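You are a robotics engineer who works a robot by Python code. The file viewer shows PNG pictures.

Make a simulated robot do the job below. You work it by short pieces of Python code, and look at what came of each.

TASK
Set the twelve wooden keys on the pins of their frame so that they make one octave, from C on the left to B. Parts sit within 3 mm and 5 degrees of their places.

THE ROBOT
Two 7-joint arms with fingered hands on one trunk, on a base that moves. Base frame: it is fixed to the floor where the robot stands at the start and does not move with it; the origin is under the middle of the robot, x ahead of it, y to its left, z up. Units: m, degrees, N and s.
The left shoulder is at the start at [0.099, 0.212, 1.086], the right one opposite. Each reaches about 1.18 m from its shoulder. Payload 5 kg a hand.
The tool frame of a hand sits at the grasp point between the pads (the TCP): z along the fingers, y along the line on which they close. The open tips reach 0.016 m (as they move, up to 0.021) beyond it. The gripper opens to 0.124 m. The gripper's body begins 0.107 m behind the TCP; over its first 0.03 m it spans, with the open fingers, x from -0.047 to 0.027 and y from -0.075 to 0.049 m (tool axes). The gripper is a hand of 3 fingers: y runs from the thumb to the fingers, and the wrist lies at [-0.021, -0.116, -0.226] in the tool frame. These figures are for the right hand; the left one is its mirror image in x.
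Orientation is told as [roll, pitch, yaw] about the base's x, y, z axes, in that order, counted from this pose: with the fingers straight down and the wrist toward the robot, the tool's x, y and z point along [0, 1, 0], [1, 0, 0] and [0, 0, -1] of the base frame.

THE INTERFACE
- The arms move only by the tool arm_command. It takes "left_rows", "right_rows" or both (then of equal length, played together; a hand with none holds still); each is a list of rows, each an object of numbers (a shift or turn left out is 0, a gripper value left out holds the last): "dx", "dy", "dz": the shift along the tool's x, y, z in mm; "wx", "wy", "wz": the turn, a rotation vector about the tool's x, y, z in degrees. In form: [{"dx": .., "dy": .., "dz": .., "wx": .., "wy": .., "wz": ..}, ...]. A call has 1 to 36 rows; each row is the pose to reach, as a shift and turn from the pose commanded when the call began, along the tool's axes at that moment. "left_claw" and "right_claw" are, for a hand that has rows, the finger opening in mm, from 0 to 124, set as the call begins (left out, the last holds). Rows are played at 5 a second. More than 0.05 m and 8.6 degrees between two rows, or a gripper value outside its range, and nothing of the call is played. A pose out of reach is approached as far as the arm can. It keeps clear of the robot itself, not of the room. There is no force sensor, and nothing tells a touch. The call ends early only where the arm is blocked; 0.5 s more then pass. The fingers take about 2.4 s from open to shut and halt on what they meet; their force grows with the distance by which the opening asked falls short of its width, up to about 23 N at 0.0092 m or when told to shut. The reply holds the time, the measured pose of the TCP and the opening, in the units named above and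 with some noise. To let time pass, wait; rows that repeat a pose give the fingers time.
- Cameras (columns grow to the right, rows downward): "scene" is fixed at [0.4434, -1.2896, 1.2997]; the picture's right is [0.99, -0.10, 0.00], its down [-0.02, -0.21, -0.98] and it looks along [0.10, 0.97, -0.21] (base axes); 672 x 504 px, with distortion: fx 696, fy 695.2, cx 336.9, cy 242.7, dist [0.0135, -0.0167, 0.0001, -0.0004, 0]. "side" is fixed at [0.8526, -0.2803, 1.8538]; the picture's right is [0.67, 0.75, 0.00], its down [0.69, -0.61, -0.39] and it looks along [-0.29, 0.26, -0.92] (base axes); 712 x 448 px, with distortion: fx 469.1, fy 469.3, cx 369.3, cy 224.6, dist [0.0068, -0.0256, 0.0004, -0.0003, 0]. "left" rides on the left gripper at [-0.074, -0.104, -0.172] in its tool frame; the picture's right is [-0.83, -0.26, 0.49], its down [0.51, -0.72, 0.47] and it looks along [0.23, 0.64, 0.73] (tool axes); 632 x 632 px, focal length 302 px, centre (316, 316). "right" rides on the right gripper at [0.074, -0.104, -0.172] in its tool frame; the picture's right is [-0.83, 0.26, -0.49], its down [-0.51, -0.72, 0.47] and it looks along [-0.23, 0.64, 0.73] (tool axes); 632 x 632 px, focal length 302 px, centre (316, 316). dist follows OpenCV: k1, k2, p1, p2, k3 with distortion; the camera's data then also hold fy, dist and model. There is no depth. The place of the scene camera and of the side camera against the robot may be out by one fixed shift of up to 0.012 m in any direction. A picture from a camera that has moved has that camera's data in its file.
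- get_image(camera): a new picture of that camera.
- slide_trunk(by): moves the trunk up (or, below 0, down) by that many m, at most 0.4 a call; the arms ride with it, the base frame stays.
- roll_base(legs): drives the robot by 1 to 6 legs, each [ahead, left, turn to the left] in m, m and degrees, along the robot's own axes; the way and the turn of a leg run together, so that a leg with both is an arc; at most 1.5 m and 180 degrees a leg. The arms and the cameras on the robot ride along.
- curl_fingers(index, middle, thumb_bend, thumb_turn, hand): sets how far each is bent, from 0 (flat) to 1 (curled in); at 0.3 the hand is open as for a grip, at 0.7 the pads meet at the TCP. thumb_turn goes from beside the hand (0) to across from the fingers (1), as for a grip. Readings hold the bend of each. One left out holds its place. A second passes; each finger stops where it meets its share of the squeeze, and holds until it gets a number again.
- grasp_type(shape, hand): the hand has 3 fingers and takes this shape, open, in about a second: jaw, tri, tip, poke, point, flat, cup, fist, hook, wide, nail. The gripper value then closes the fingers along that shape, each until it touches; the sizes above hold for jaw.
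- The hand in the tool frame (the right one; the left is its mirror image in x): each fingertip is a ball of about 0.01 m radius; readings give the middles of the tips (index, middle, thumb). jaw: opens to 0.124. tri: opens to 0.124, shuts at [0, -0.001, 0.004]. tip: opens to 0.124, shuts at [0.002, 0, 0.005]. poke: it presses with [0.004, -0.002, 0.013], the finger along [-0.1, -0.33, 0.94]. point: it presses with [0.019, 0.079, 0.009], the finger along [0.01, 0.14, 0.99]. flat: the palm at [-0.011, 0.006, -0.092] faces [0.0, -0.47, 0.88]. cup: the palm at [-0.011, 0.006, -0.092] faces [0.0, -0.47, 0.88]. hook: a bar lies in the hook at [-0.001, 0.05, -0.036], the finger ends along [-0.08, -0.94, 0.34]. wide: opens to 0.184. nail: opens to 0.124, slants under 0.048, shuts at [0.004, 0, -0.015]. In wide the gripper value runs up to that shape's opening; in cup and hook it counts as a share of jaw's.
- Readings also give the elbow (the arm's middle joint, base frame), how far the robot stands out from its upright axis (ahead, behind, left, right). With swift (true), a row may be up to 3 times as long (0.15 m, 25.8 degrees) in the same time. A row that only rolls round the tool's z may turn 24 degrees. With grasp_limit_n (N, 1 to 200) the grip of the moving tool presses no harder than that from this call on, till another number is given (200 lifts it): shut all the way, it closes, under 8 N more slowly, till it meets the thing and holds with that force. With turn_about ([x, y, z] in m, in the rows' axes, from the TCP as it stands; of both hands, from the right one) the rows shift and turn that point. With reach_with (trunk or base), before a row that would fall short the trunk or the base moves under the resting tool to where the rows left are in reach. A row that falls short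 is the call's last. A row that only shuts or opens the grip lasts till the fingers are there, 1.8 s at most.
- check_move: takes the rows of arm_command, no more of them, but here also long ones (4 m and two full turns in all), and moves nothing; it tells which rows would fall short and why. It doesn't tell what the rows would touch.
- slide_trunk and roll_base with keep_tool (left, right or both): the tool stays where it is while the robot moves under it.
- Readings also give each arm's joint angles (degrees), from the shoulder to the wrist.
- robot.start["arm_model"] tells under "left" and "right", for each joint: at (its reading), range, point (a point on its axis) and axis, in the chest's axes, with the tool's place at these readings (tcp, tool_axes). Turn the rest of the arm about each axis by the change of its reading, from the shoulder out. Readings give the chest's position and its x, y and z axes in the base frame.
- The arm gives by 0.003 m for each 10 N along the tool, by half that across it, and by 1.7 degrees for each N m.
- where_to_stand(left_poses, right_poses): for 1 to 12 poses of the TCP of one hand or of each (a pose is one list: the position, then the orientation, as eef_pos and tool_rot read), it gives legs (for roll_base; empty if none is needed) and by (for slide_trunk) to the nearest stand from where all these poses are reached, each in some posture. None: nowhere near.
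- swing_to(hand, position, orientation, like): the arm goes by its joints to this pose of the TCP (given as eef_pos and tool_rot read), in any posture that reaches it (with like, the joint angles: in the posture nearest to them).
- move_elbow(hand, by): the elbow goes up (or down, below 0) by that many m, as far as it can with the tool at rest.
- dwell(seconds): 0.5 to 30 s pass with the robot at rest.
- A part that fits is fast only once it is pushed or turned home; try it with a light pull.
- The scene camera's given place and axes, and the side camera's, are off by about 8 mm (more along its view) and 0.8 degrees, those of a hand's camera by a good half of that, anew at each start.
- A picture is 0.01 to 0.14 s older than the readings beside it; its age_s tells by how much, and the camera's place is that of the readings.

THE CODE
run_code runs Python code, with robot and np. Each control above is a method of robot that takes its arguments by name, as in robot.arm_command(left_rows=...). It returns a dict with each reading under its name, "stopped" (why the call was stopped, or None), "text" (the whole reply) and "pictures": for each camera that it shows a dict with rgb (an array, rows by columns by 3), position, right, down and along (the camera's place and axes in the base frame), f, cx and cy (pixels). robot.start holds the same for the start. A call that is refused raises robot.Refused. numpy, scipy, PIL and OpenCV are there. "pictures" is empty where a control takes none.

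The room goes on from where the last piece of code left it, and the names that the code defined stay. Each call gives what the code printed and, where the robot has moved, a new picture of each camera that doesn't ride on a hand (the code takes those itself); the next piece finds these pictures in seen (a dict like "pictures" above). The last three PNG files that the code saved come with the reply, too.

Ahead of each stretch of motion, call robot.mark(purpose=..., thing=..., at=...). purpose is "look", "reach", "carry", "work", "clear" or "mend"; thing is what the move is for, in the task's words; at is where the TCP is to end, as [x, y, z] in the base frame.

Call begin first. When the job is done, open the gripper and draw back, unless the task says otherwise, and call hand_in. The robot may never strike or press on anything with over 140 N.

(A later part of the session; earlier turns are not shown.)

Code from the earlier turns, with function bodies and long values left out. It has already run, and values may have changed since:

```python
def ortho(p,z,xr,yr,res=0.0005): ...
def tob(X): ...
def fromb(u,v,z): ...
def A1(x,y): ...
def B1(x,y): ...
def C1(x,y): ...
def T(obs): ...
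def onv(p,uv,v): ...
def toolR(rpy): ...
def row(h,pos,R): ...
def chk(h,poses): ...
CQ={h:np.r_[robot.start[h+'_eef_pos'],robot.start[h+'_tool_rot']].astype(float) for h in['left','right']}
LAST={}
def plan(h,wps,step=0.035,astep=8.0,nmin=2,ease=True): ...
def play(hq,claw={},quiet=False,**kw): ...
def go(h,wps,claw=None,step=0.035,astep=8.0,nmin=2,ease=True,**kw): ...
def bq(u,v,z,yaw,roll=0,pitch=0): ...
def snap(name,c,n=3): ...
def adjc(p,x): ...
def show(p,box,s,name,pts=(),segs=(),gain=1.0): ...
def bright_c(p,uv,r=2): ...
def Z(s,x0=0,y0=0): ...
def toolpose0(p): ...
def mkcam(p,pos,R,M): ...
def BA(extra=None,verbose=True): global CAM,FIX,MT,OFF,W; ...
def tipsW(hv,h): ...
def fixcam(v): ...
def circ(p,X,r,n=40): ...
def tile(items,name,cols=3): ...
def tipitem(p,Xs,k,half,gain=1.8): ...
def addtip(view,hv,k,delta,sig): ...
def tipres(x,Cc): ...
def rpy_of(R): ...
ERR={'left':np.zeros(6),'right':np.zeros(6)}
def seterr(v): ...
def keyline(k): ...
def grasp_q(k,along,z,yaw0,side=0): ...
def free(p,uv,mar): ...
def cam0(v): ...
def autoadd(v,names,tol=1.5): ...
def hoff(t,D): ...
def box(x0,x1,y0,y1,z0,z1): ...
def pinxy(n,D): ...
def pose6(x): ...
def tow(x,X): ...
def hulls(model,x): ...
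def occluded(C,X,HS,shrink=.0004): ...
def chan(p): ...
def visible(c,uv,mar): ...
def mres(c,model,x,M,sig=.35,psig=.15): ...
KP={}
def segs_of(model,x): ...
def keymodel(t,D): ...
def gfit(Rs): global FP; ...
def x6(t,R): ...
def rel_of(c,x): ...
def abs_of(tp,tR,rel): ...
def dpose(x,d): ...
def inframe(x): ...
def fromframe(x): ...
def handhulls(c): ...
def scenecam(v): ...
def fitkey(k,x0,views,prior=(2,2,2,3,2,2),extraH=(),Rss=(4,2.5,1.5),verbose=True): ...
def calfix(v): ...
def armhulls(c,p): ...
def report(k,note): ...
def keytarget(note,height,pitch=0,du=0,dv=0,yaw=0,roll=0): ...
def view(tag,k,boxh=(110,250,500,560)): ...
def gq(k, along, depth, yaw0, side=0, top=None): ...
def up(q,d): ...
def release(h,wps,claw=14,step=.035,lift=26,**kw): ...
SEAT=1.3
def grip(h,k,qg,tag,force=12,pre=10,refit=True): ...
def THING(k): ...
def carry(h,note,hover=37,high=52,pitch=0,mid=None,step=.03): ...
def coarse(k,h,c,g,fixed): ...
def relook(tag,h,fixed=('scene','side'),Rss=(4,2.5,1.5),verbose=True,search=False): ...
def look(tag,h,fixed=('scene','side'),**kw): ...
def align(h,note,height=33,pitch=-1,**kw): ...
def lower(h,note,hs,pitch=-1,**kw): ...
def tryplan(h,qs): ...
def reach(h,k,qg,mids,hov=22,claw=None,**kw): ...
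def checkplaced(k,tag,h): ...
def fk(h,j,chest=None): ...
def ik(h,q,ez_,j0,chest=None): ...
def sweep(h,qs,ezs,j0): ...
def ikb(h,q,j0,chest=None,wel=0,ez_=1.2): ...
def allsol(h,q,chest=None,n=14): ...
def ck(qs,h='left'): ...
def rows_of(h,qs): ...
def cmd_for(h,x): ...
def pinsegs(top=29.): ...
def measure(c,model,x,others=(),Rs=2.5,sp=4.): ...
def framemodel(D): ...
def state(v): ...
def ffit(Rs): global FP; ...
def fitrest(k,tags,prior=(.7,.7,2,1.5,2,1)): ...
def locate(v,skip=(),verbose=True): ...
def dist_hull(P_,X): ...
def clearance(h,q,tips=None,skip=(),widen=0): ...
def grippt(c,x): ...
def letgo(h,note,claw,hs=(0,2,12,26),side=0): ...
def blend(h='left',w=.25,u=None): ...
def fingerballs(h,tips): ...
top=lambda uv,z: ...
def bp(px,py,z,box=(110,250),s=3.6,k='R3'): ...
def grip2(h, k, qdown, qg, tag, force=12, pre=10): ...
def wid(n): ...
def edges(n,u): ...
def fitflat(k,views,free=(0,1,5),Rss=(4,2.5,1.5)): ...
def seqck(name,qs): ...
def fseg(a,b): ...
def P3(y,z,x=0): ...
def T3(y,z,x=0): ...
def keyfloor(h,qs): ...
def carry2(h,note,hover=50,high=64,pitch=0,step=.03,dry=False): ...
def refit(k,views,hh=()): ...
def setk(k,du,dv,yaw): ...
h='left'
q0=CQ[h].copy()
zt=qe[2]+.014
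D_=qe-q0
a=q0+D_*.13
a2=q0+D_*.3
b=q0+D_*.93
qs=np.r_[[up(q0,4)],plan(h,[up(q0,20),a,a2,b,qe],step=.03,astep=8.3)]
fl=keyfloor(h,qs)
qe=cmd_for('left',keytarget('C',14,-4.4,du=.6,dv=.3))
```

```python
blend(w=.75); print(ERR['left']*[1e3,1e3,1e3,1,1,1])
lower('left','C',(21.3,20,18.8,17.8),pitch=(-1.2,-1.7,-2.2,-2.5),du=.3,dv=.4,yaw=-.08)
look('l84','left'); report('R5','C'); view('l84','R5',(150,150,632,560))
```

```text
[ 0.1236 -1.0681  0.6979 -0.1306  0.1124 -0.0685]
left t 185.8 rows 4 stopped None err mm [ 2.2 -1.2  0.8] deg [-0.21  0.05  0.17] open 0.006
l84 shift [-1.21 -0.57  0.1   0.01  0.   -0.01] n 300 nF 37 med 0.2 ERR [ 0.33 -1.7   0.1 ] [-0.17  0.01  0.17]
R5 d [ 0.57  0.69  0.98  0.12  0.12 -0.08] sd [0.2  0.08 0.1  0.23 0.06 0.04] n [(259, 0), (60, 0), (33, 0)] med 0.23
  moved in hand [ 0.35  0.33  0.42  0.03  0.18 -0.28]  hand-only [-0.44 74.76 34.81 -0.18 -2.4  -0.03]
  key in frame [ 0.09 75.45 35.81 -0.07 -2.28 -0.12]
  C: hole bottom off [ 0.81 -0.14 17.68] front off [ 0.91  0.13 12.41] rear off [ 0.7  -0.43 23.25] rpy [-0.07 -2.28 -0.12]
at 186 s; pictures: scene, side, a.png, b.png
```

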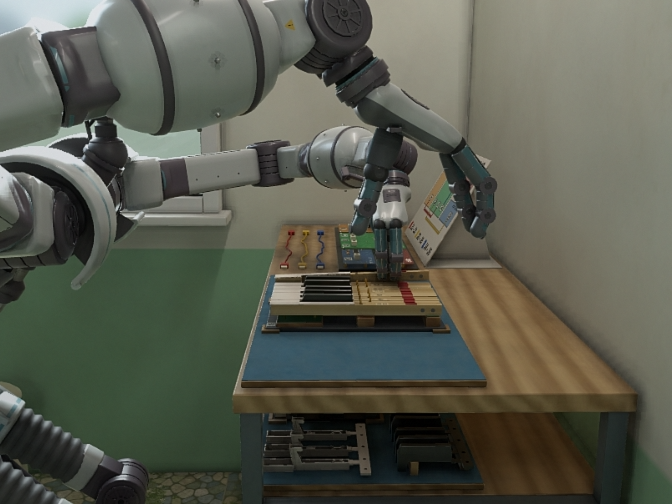

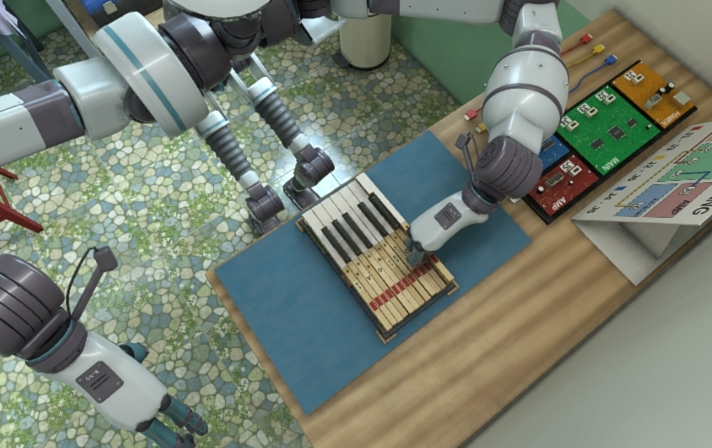

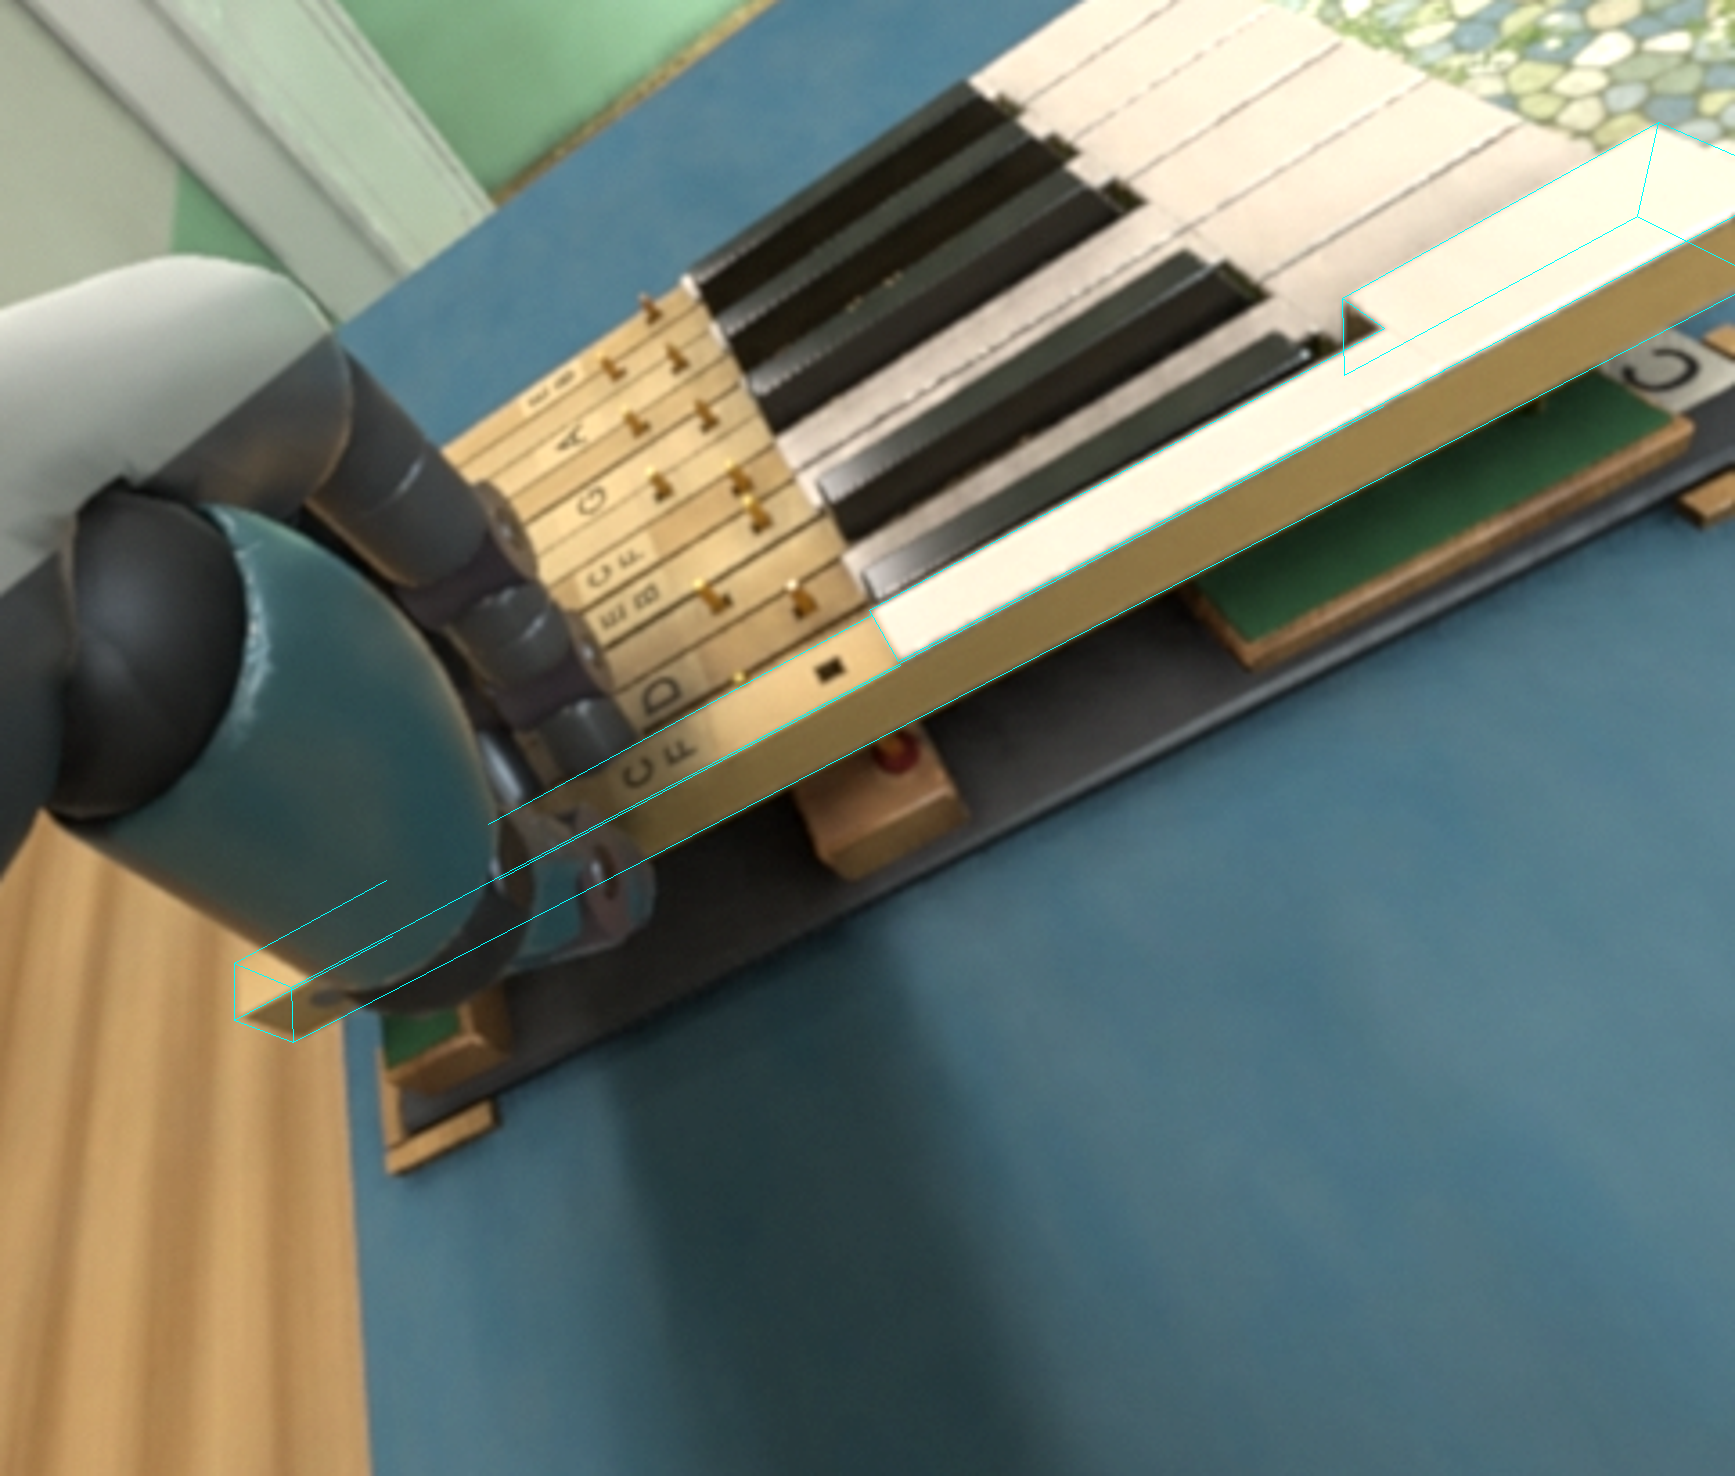

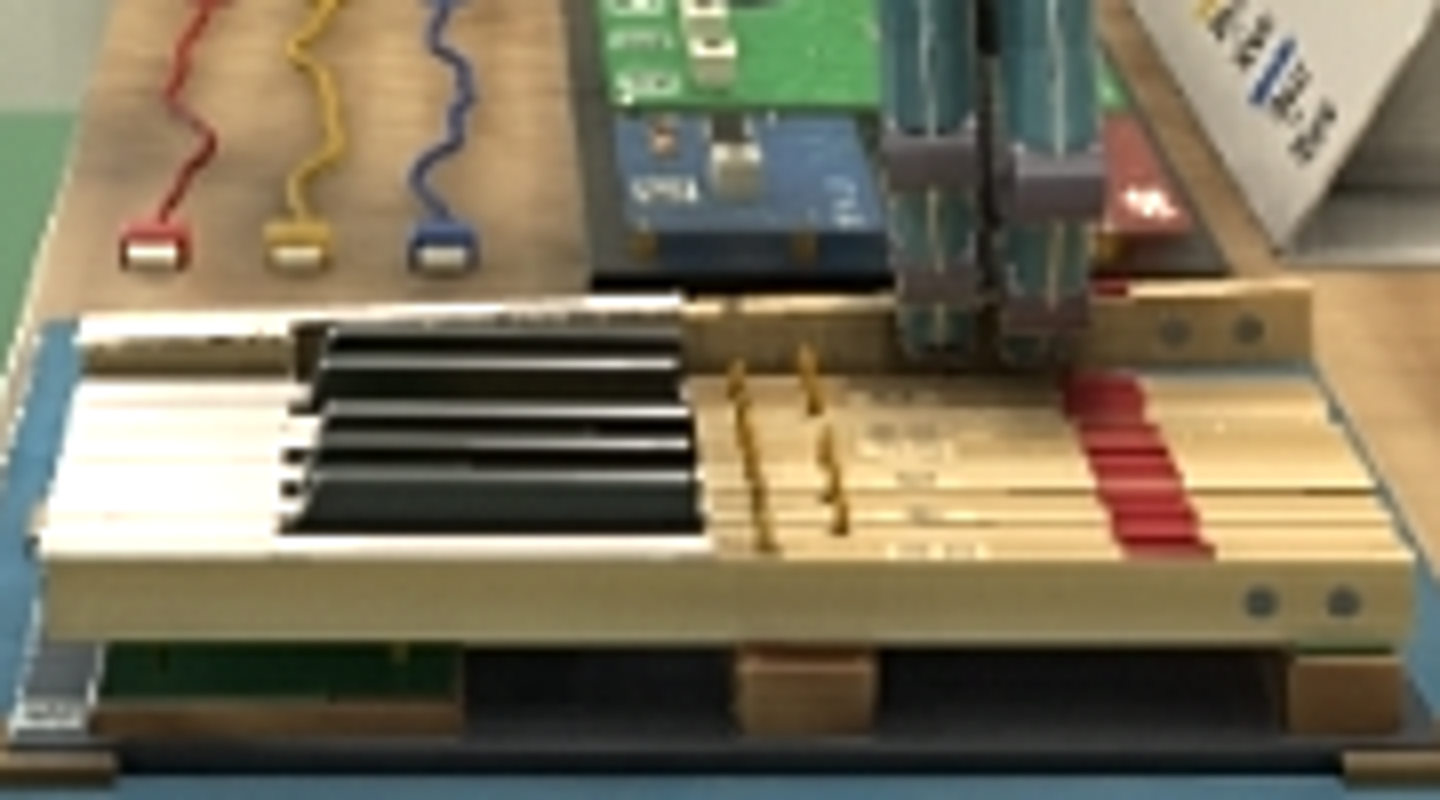

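```python
blend(w=.85); print(ERR['left']*[1e3,1e3,1e3,1,1,1])
lower('left','C',(16.3,15,14.2),pitch=(-3.3,-4.0,-4.4),du=.5,dv=.15,yaw=-.1)
look('l85','left'); report('R5','C'); view('l85','R5',(150,150,632,560))
print(clearance('left',CQ['left']+ERR['left']), clearance('left',CQ['left']+ERR['left'],widen=9))
```

```text
[ 0.4057 -1.5314  0.2017 -0.1398 -0.0074  0.1682]
left t 186.6 rows 3 stopped None err mm [ 2.  -0.4  0.9] deg [-0.3  -0.04  0.1 ] open 0.006
l85 shift [-0.82 -0.2  -0.31  0.01  0.23 -0.  ] n 316 nF 35 med 0.18 ERR [ 0.74 -1.4   0.8 ] [-0.46 -0.05  0.13]
R5 d [ 0.36  0.43  0.57 -0.05  0.08 -0.03] sd [0.17 0.09 0.12 0.23 0.06 0.05] n [(253, 0), (44, 0), (29, 0)] med 0.23
  moved in hand [-0.21 -0.21 -0.42 -0.03 -0.17  0.13]  hand-only [-1.08 75.3  32.19 -0.03 -4.33  0.  ]
  key in frame [-0.77 75.73 32.79 -0.08 -4.25 -0.03]
  C: hole bottom off [ 0.58  0.13 14.69] front off [0.94 0.2  4.86] rear off [ 0.19  0.07 25.07] rpy [-0.08 -4.25 -0.03]
{('index', 'C#'): np.float64(1.1), ('index', 'D'): np.float64(5.0), ('middle', 'C#'): np.float64(1.9), ('middle', 'D'): np.float64(4.2)} {('index', 'D'): np.float64(3.1), ('index', 'C#'): np.float64(1.4), ('middle', 'D'): np.float64(3.1), ('middle', 'C#'): np.float64(2.2)}
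at 187 s; pictures: scene, side, a.png, b.png
```

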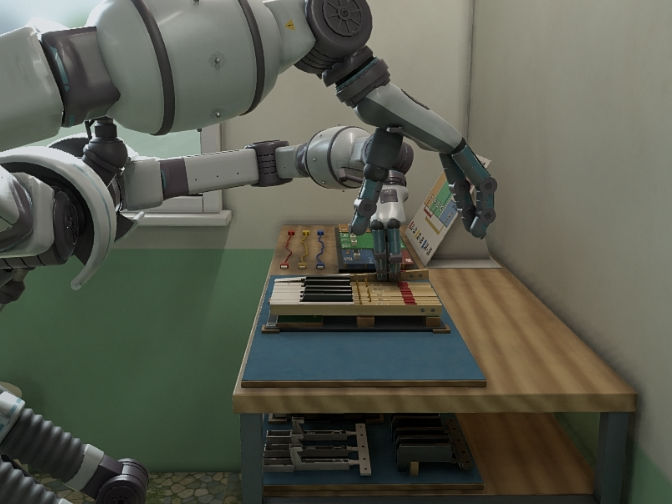

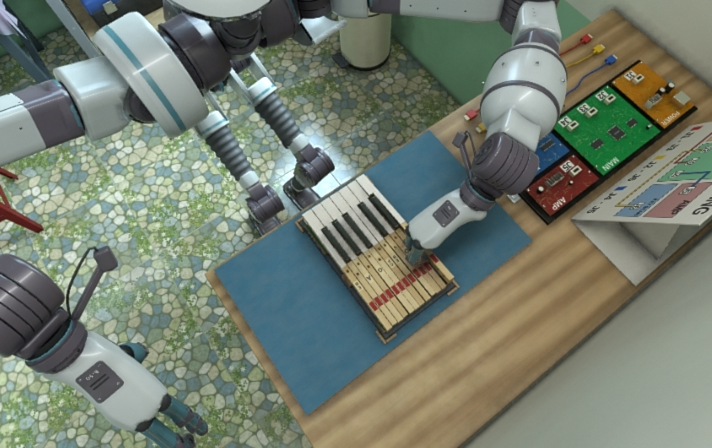

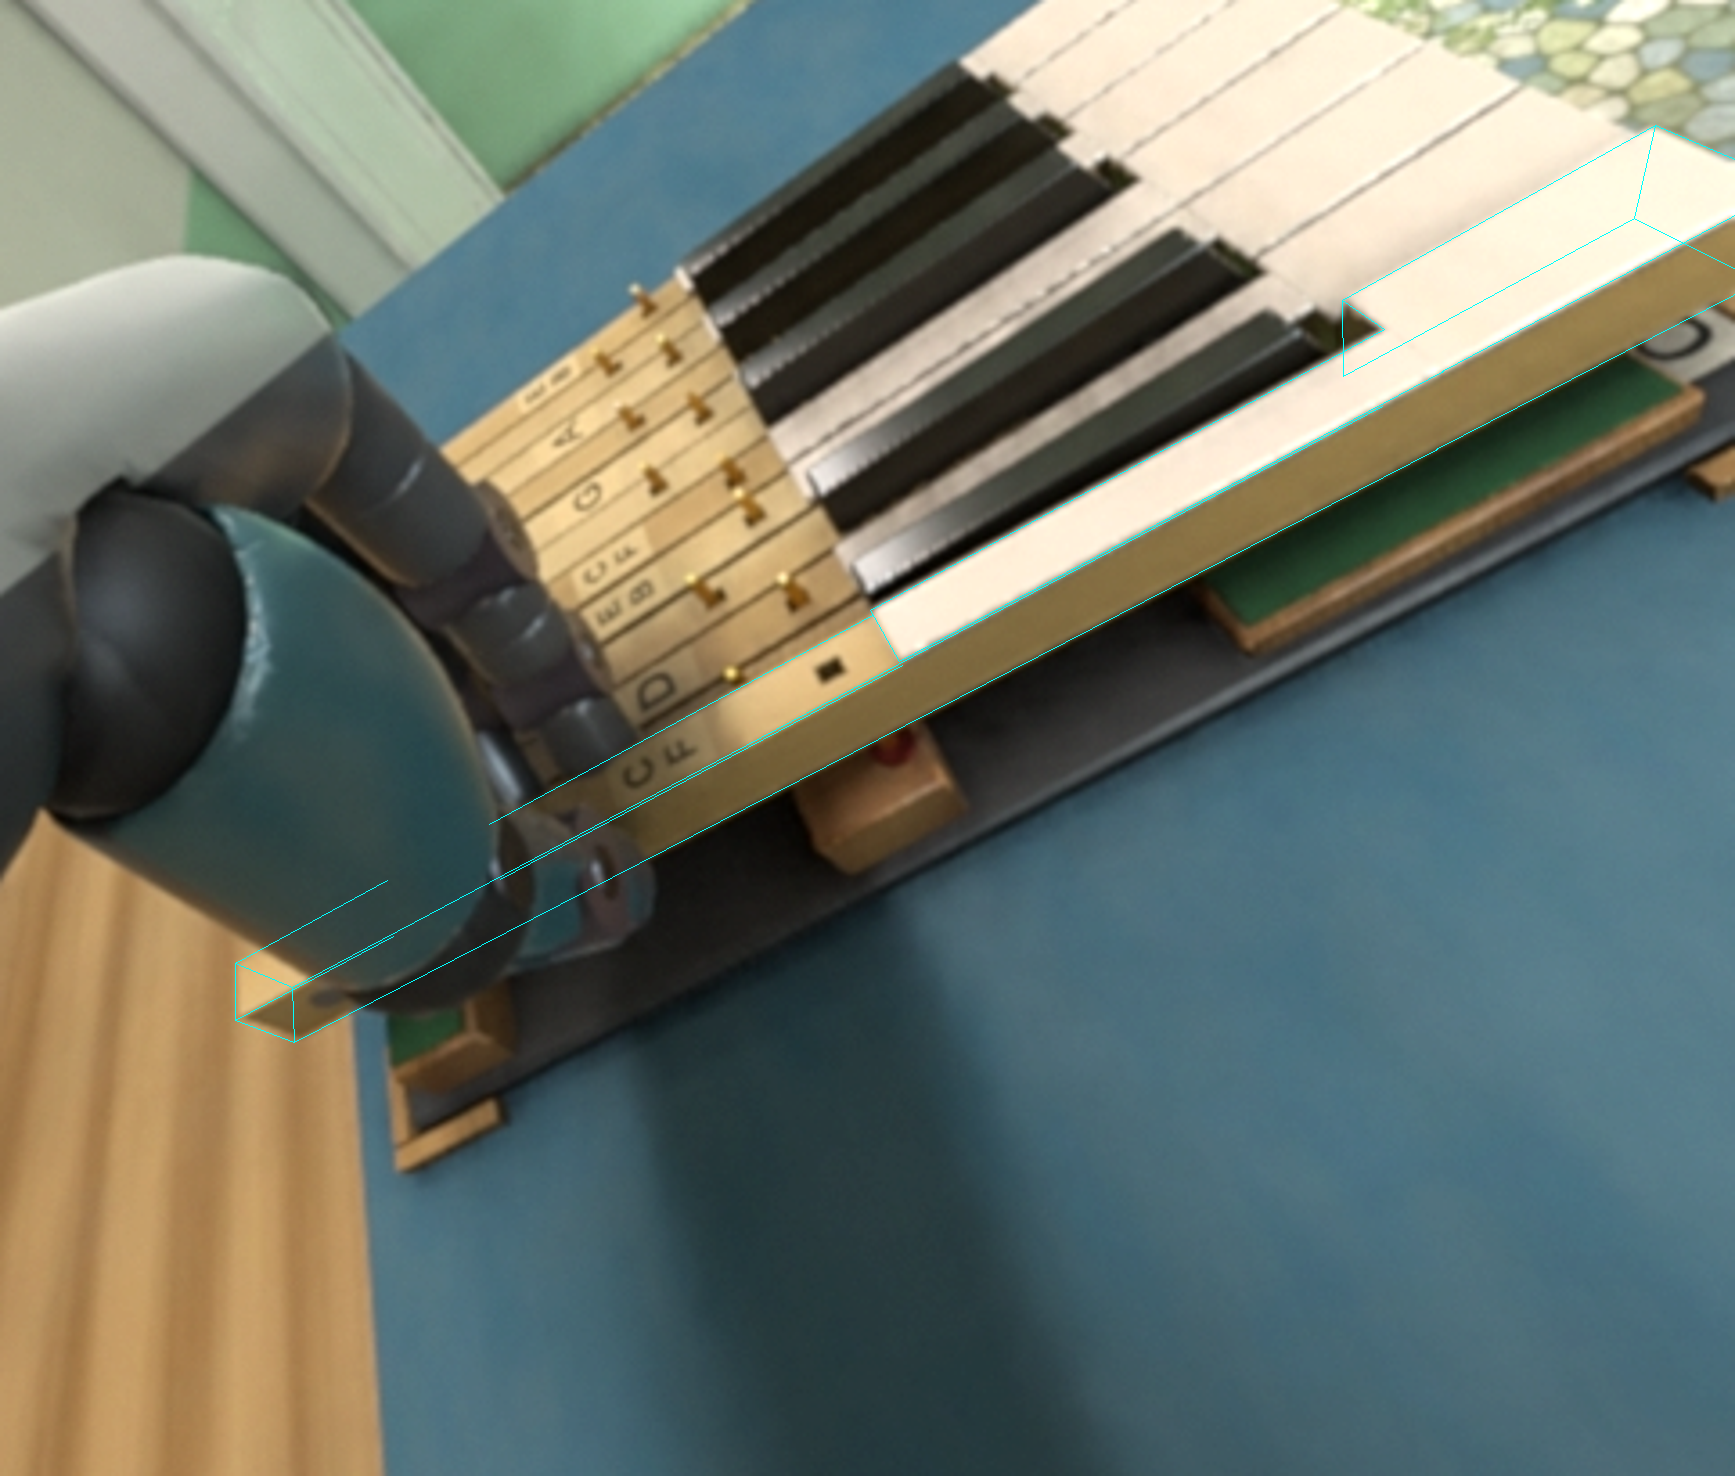

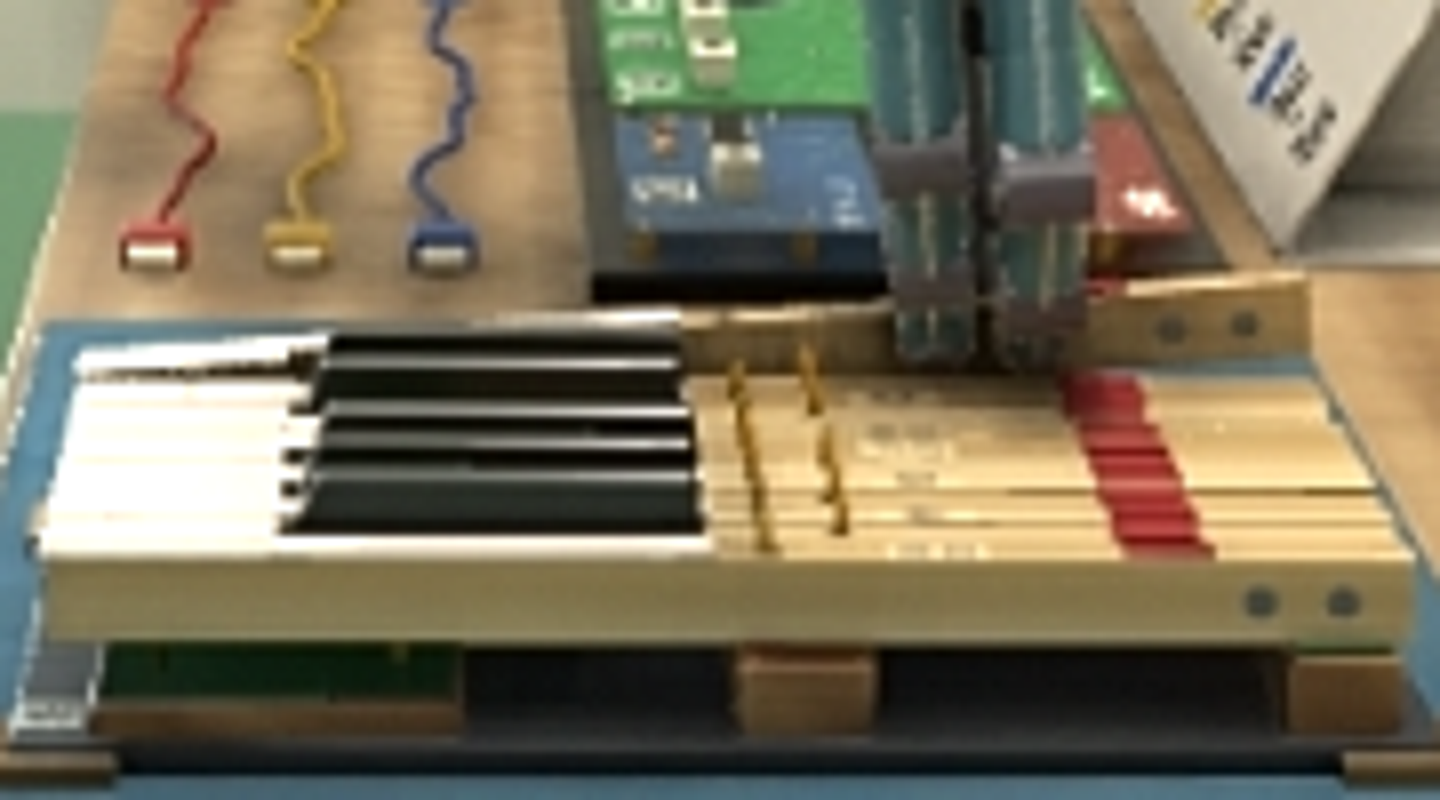

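```python
letgo('left','C',17,hs=(0,.3,2,12,24),side=0)
look('l86','left'); KP['R5']=keytarget('C',SEAT); fitrest('R5',['l86']); view('l86','R5',(150,150,632,560))
```

```text
left t 188.9 rows 5 stopped None err mm [ 1.8 -1.   0.6] deg [-0.2  -0.04  0.1 ] open 0.0178
l86 shift [-1.81  0.52 -0.89 -0.01  0.    0.18] n 462 nF 34 med 0.19 ERR [ 0.22 -0.46 -0.44] [-0.14 -0.05  0.29]
R5 d [ 0.26 -0.02  0.32  1.37  0.02 -0.07] sd [0.17 0.09 0.14 0.26 0.09 0.05] n [(212, 0), (20, 0), (20, 0)] med 0.19
  C: hole bottom off [0.25 0.42 1.62] front off [0.24 0.57 1.56] rear off [0.25 0.25 1.56] rpy [ 1.37  0.02 -0.07]
at 189 s; pictures: scene, side, a.png, b.png
```

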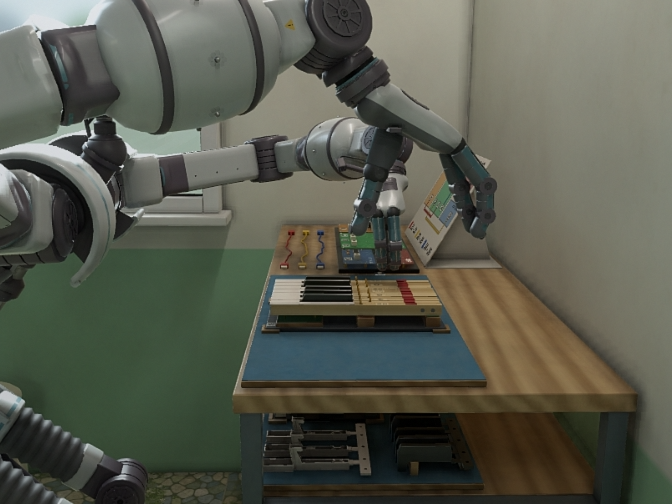

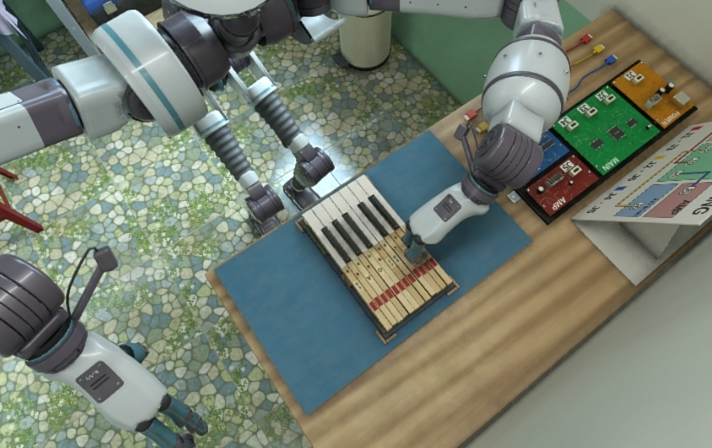

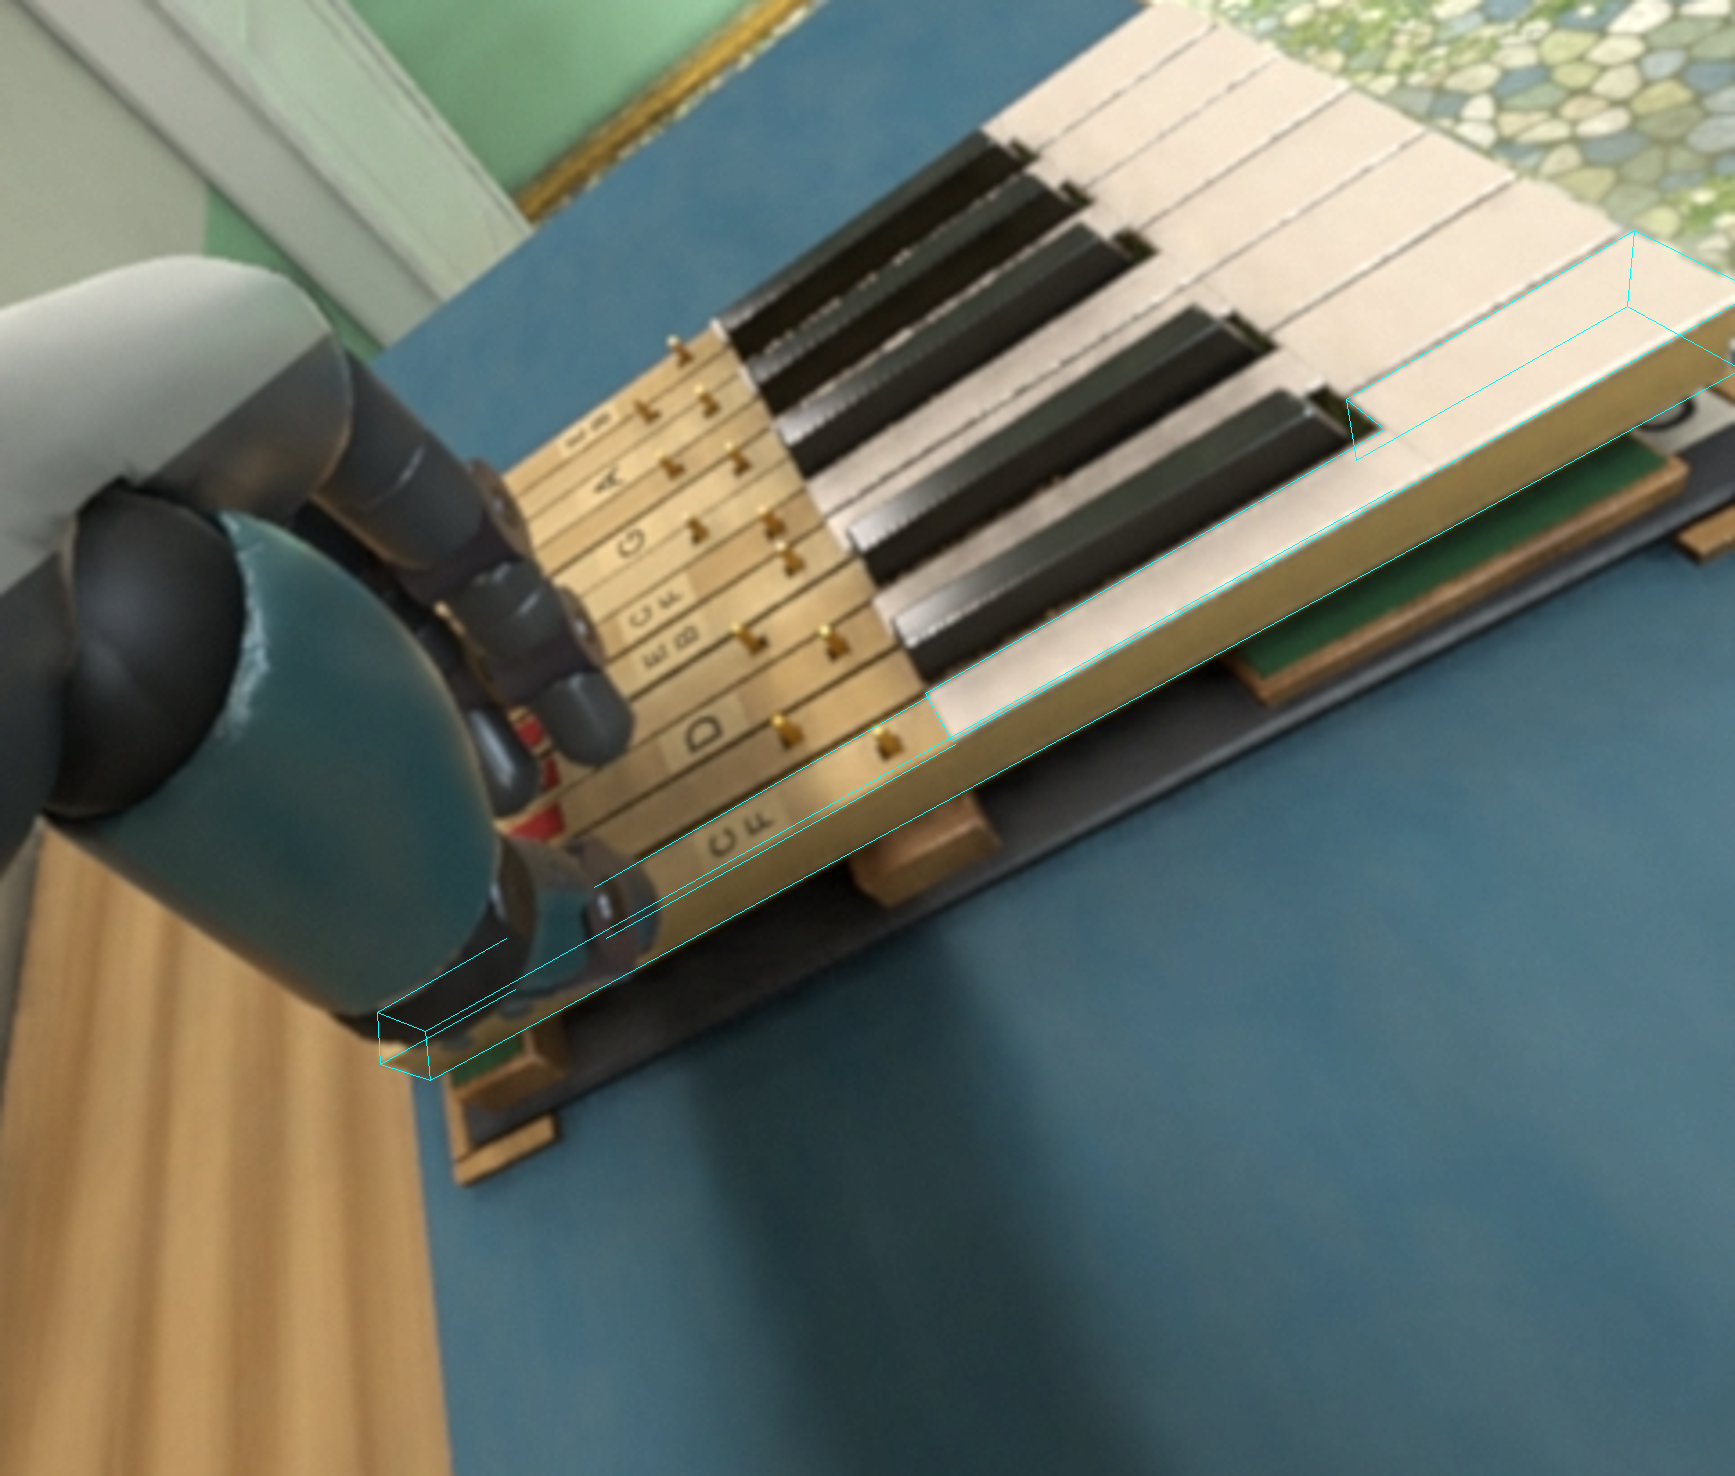

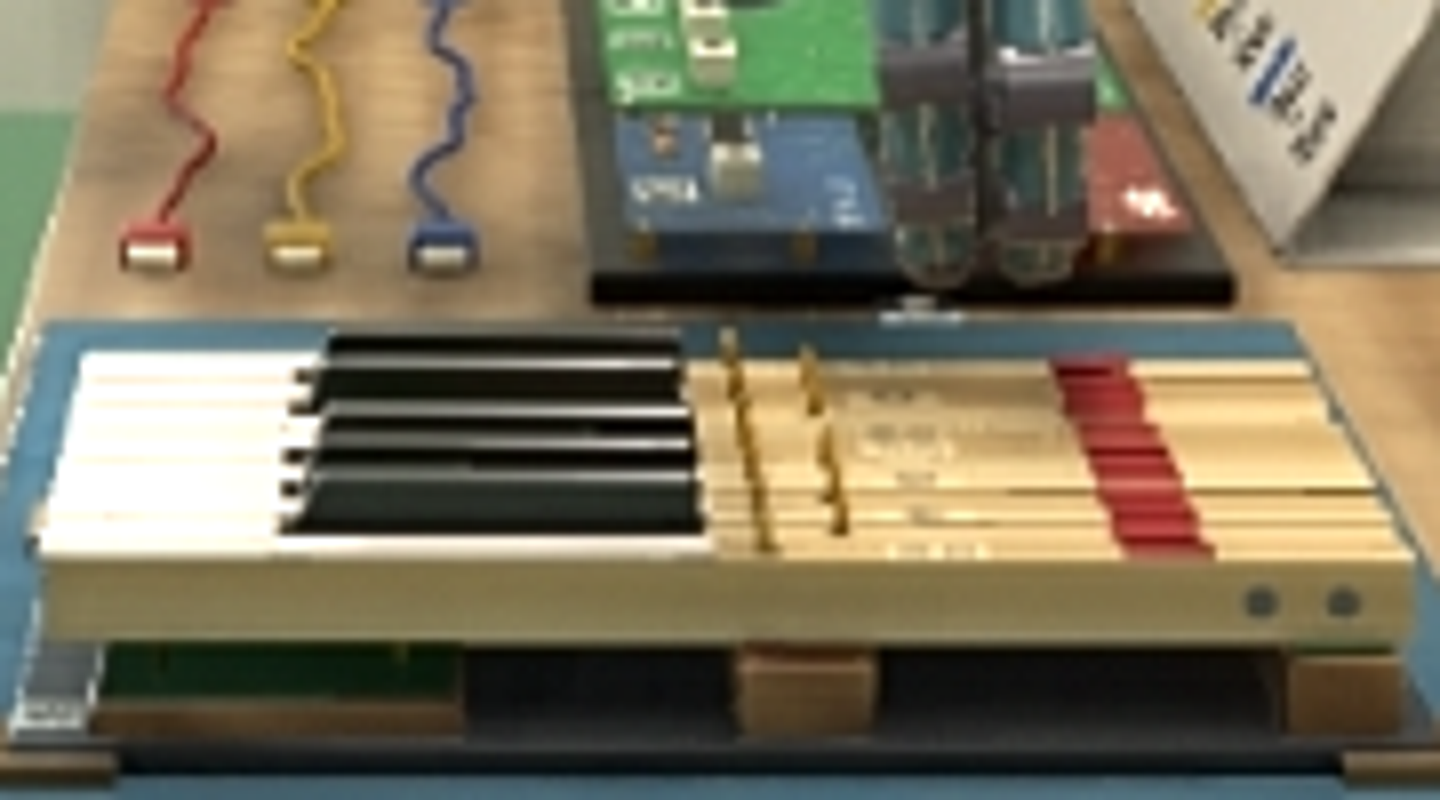

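```python
q0=CQ['left'].copy(); print(q0, LAST.get('left_elbow'))
q1=up(q0,55); q2=q0+[-.06,.06,.14,0,0,0]
robot.mark(purpose='clear',thing='the finished octave of keys',at=q2[:3].tolist())
go('left',[q1,q2],claw=110)
look('l87','left')
show(CAM['l87'],(150,150,632,560),3.6,'a.png',gain=1.5)
show(scenecam('l87scene'),(255,245,455,345),8,'b.png',gain=1.4)
show(scenecam('l87side'),(285,160,475,355),7,'c.png',gain=1.3)
```

```text
[  0.6852   0.0173   0.9792   3.0019  -3.961  -95.2962] [0.4681, 0.5109, 1.1342]
left t 190.8 rows 7 stopped None err mm [ 1.  -0.9 -0.4] deg [-0.1  -0.14  0.3 ] open 0.1106
  tips [[-0.0088, 0.0638, 0.004], [0.0156, 0.0644, 0.0052], [0.0002, -0.0657, 0.0041]] joints [138.7, 50.0, -77.4, 108.0, 126.1, -72.6, -34.3] elbow [0.4202, 0.5522, 1.1857]
l87 shift [-0.9  -0.39 -1.71  0.    0.    0.  ] n 269 nF 20 med 0.15 ERR [ 0.19 -1.24 -2.16] [-0.09 -0.16  0.19]
at 191 s; pictures: scene, side, a.png, b.png, c.png
```

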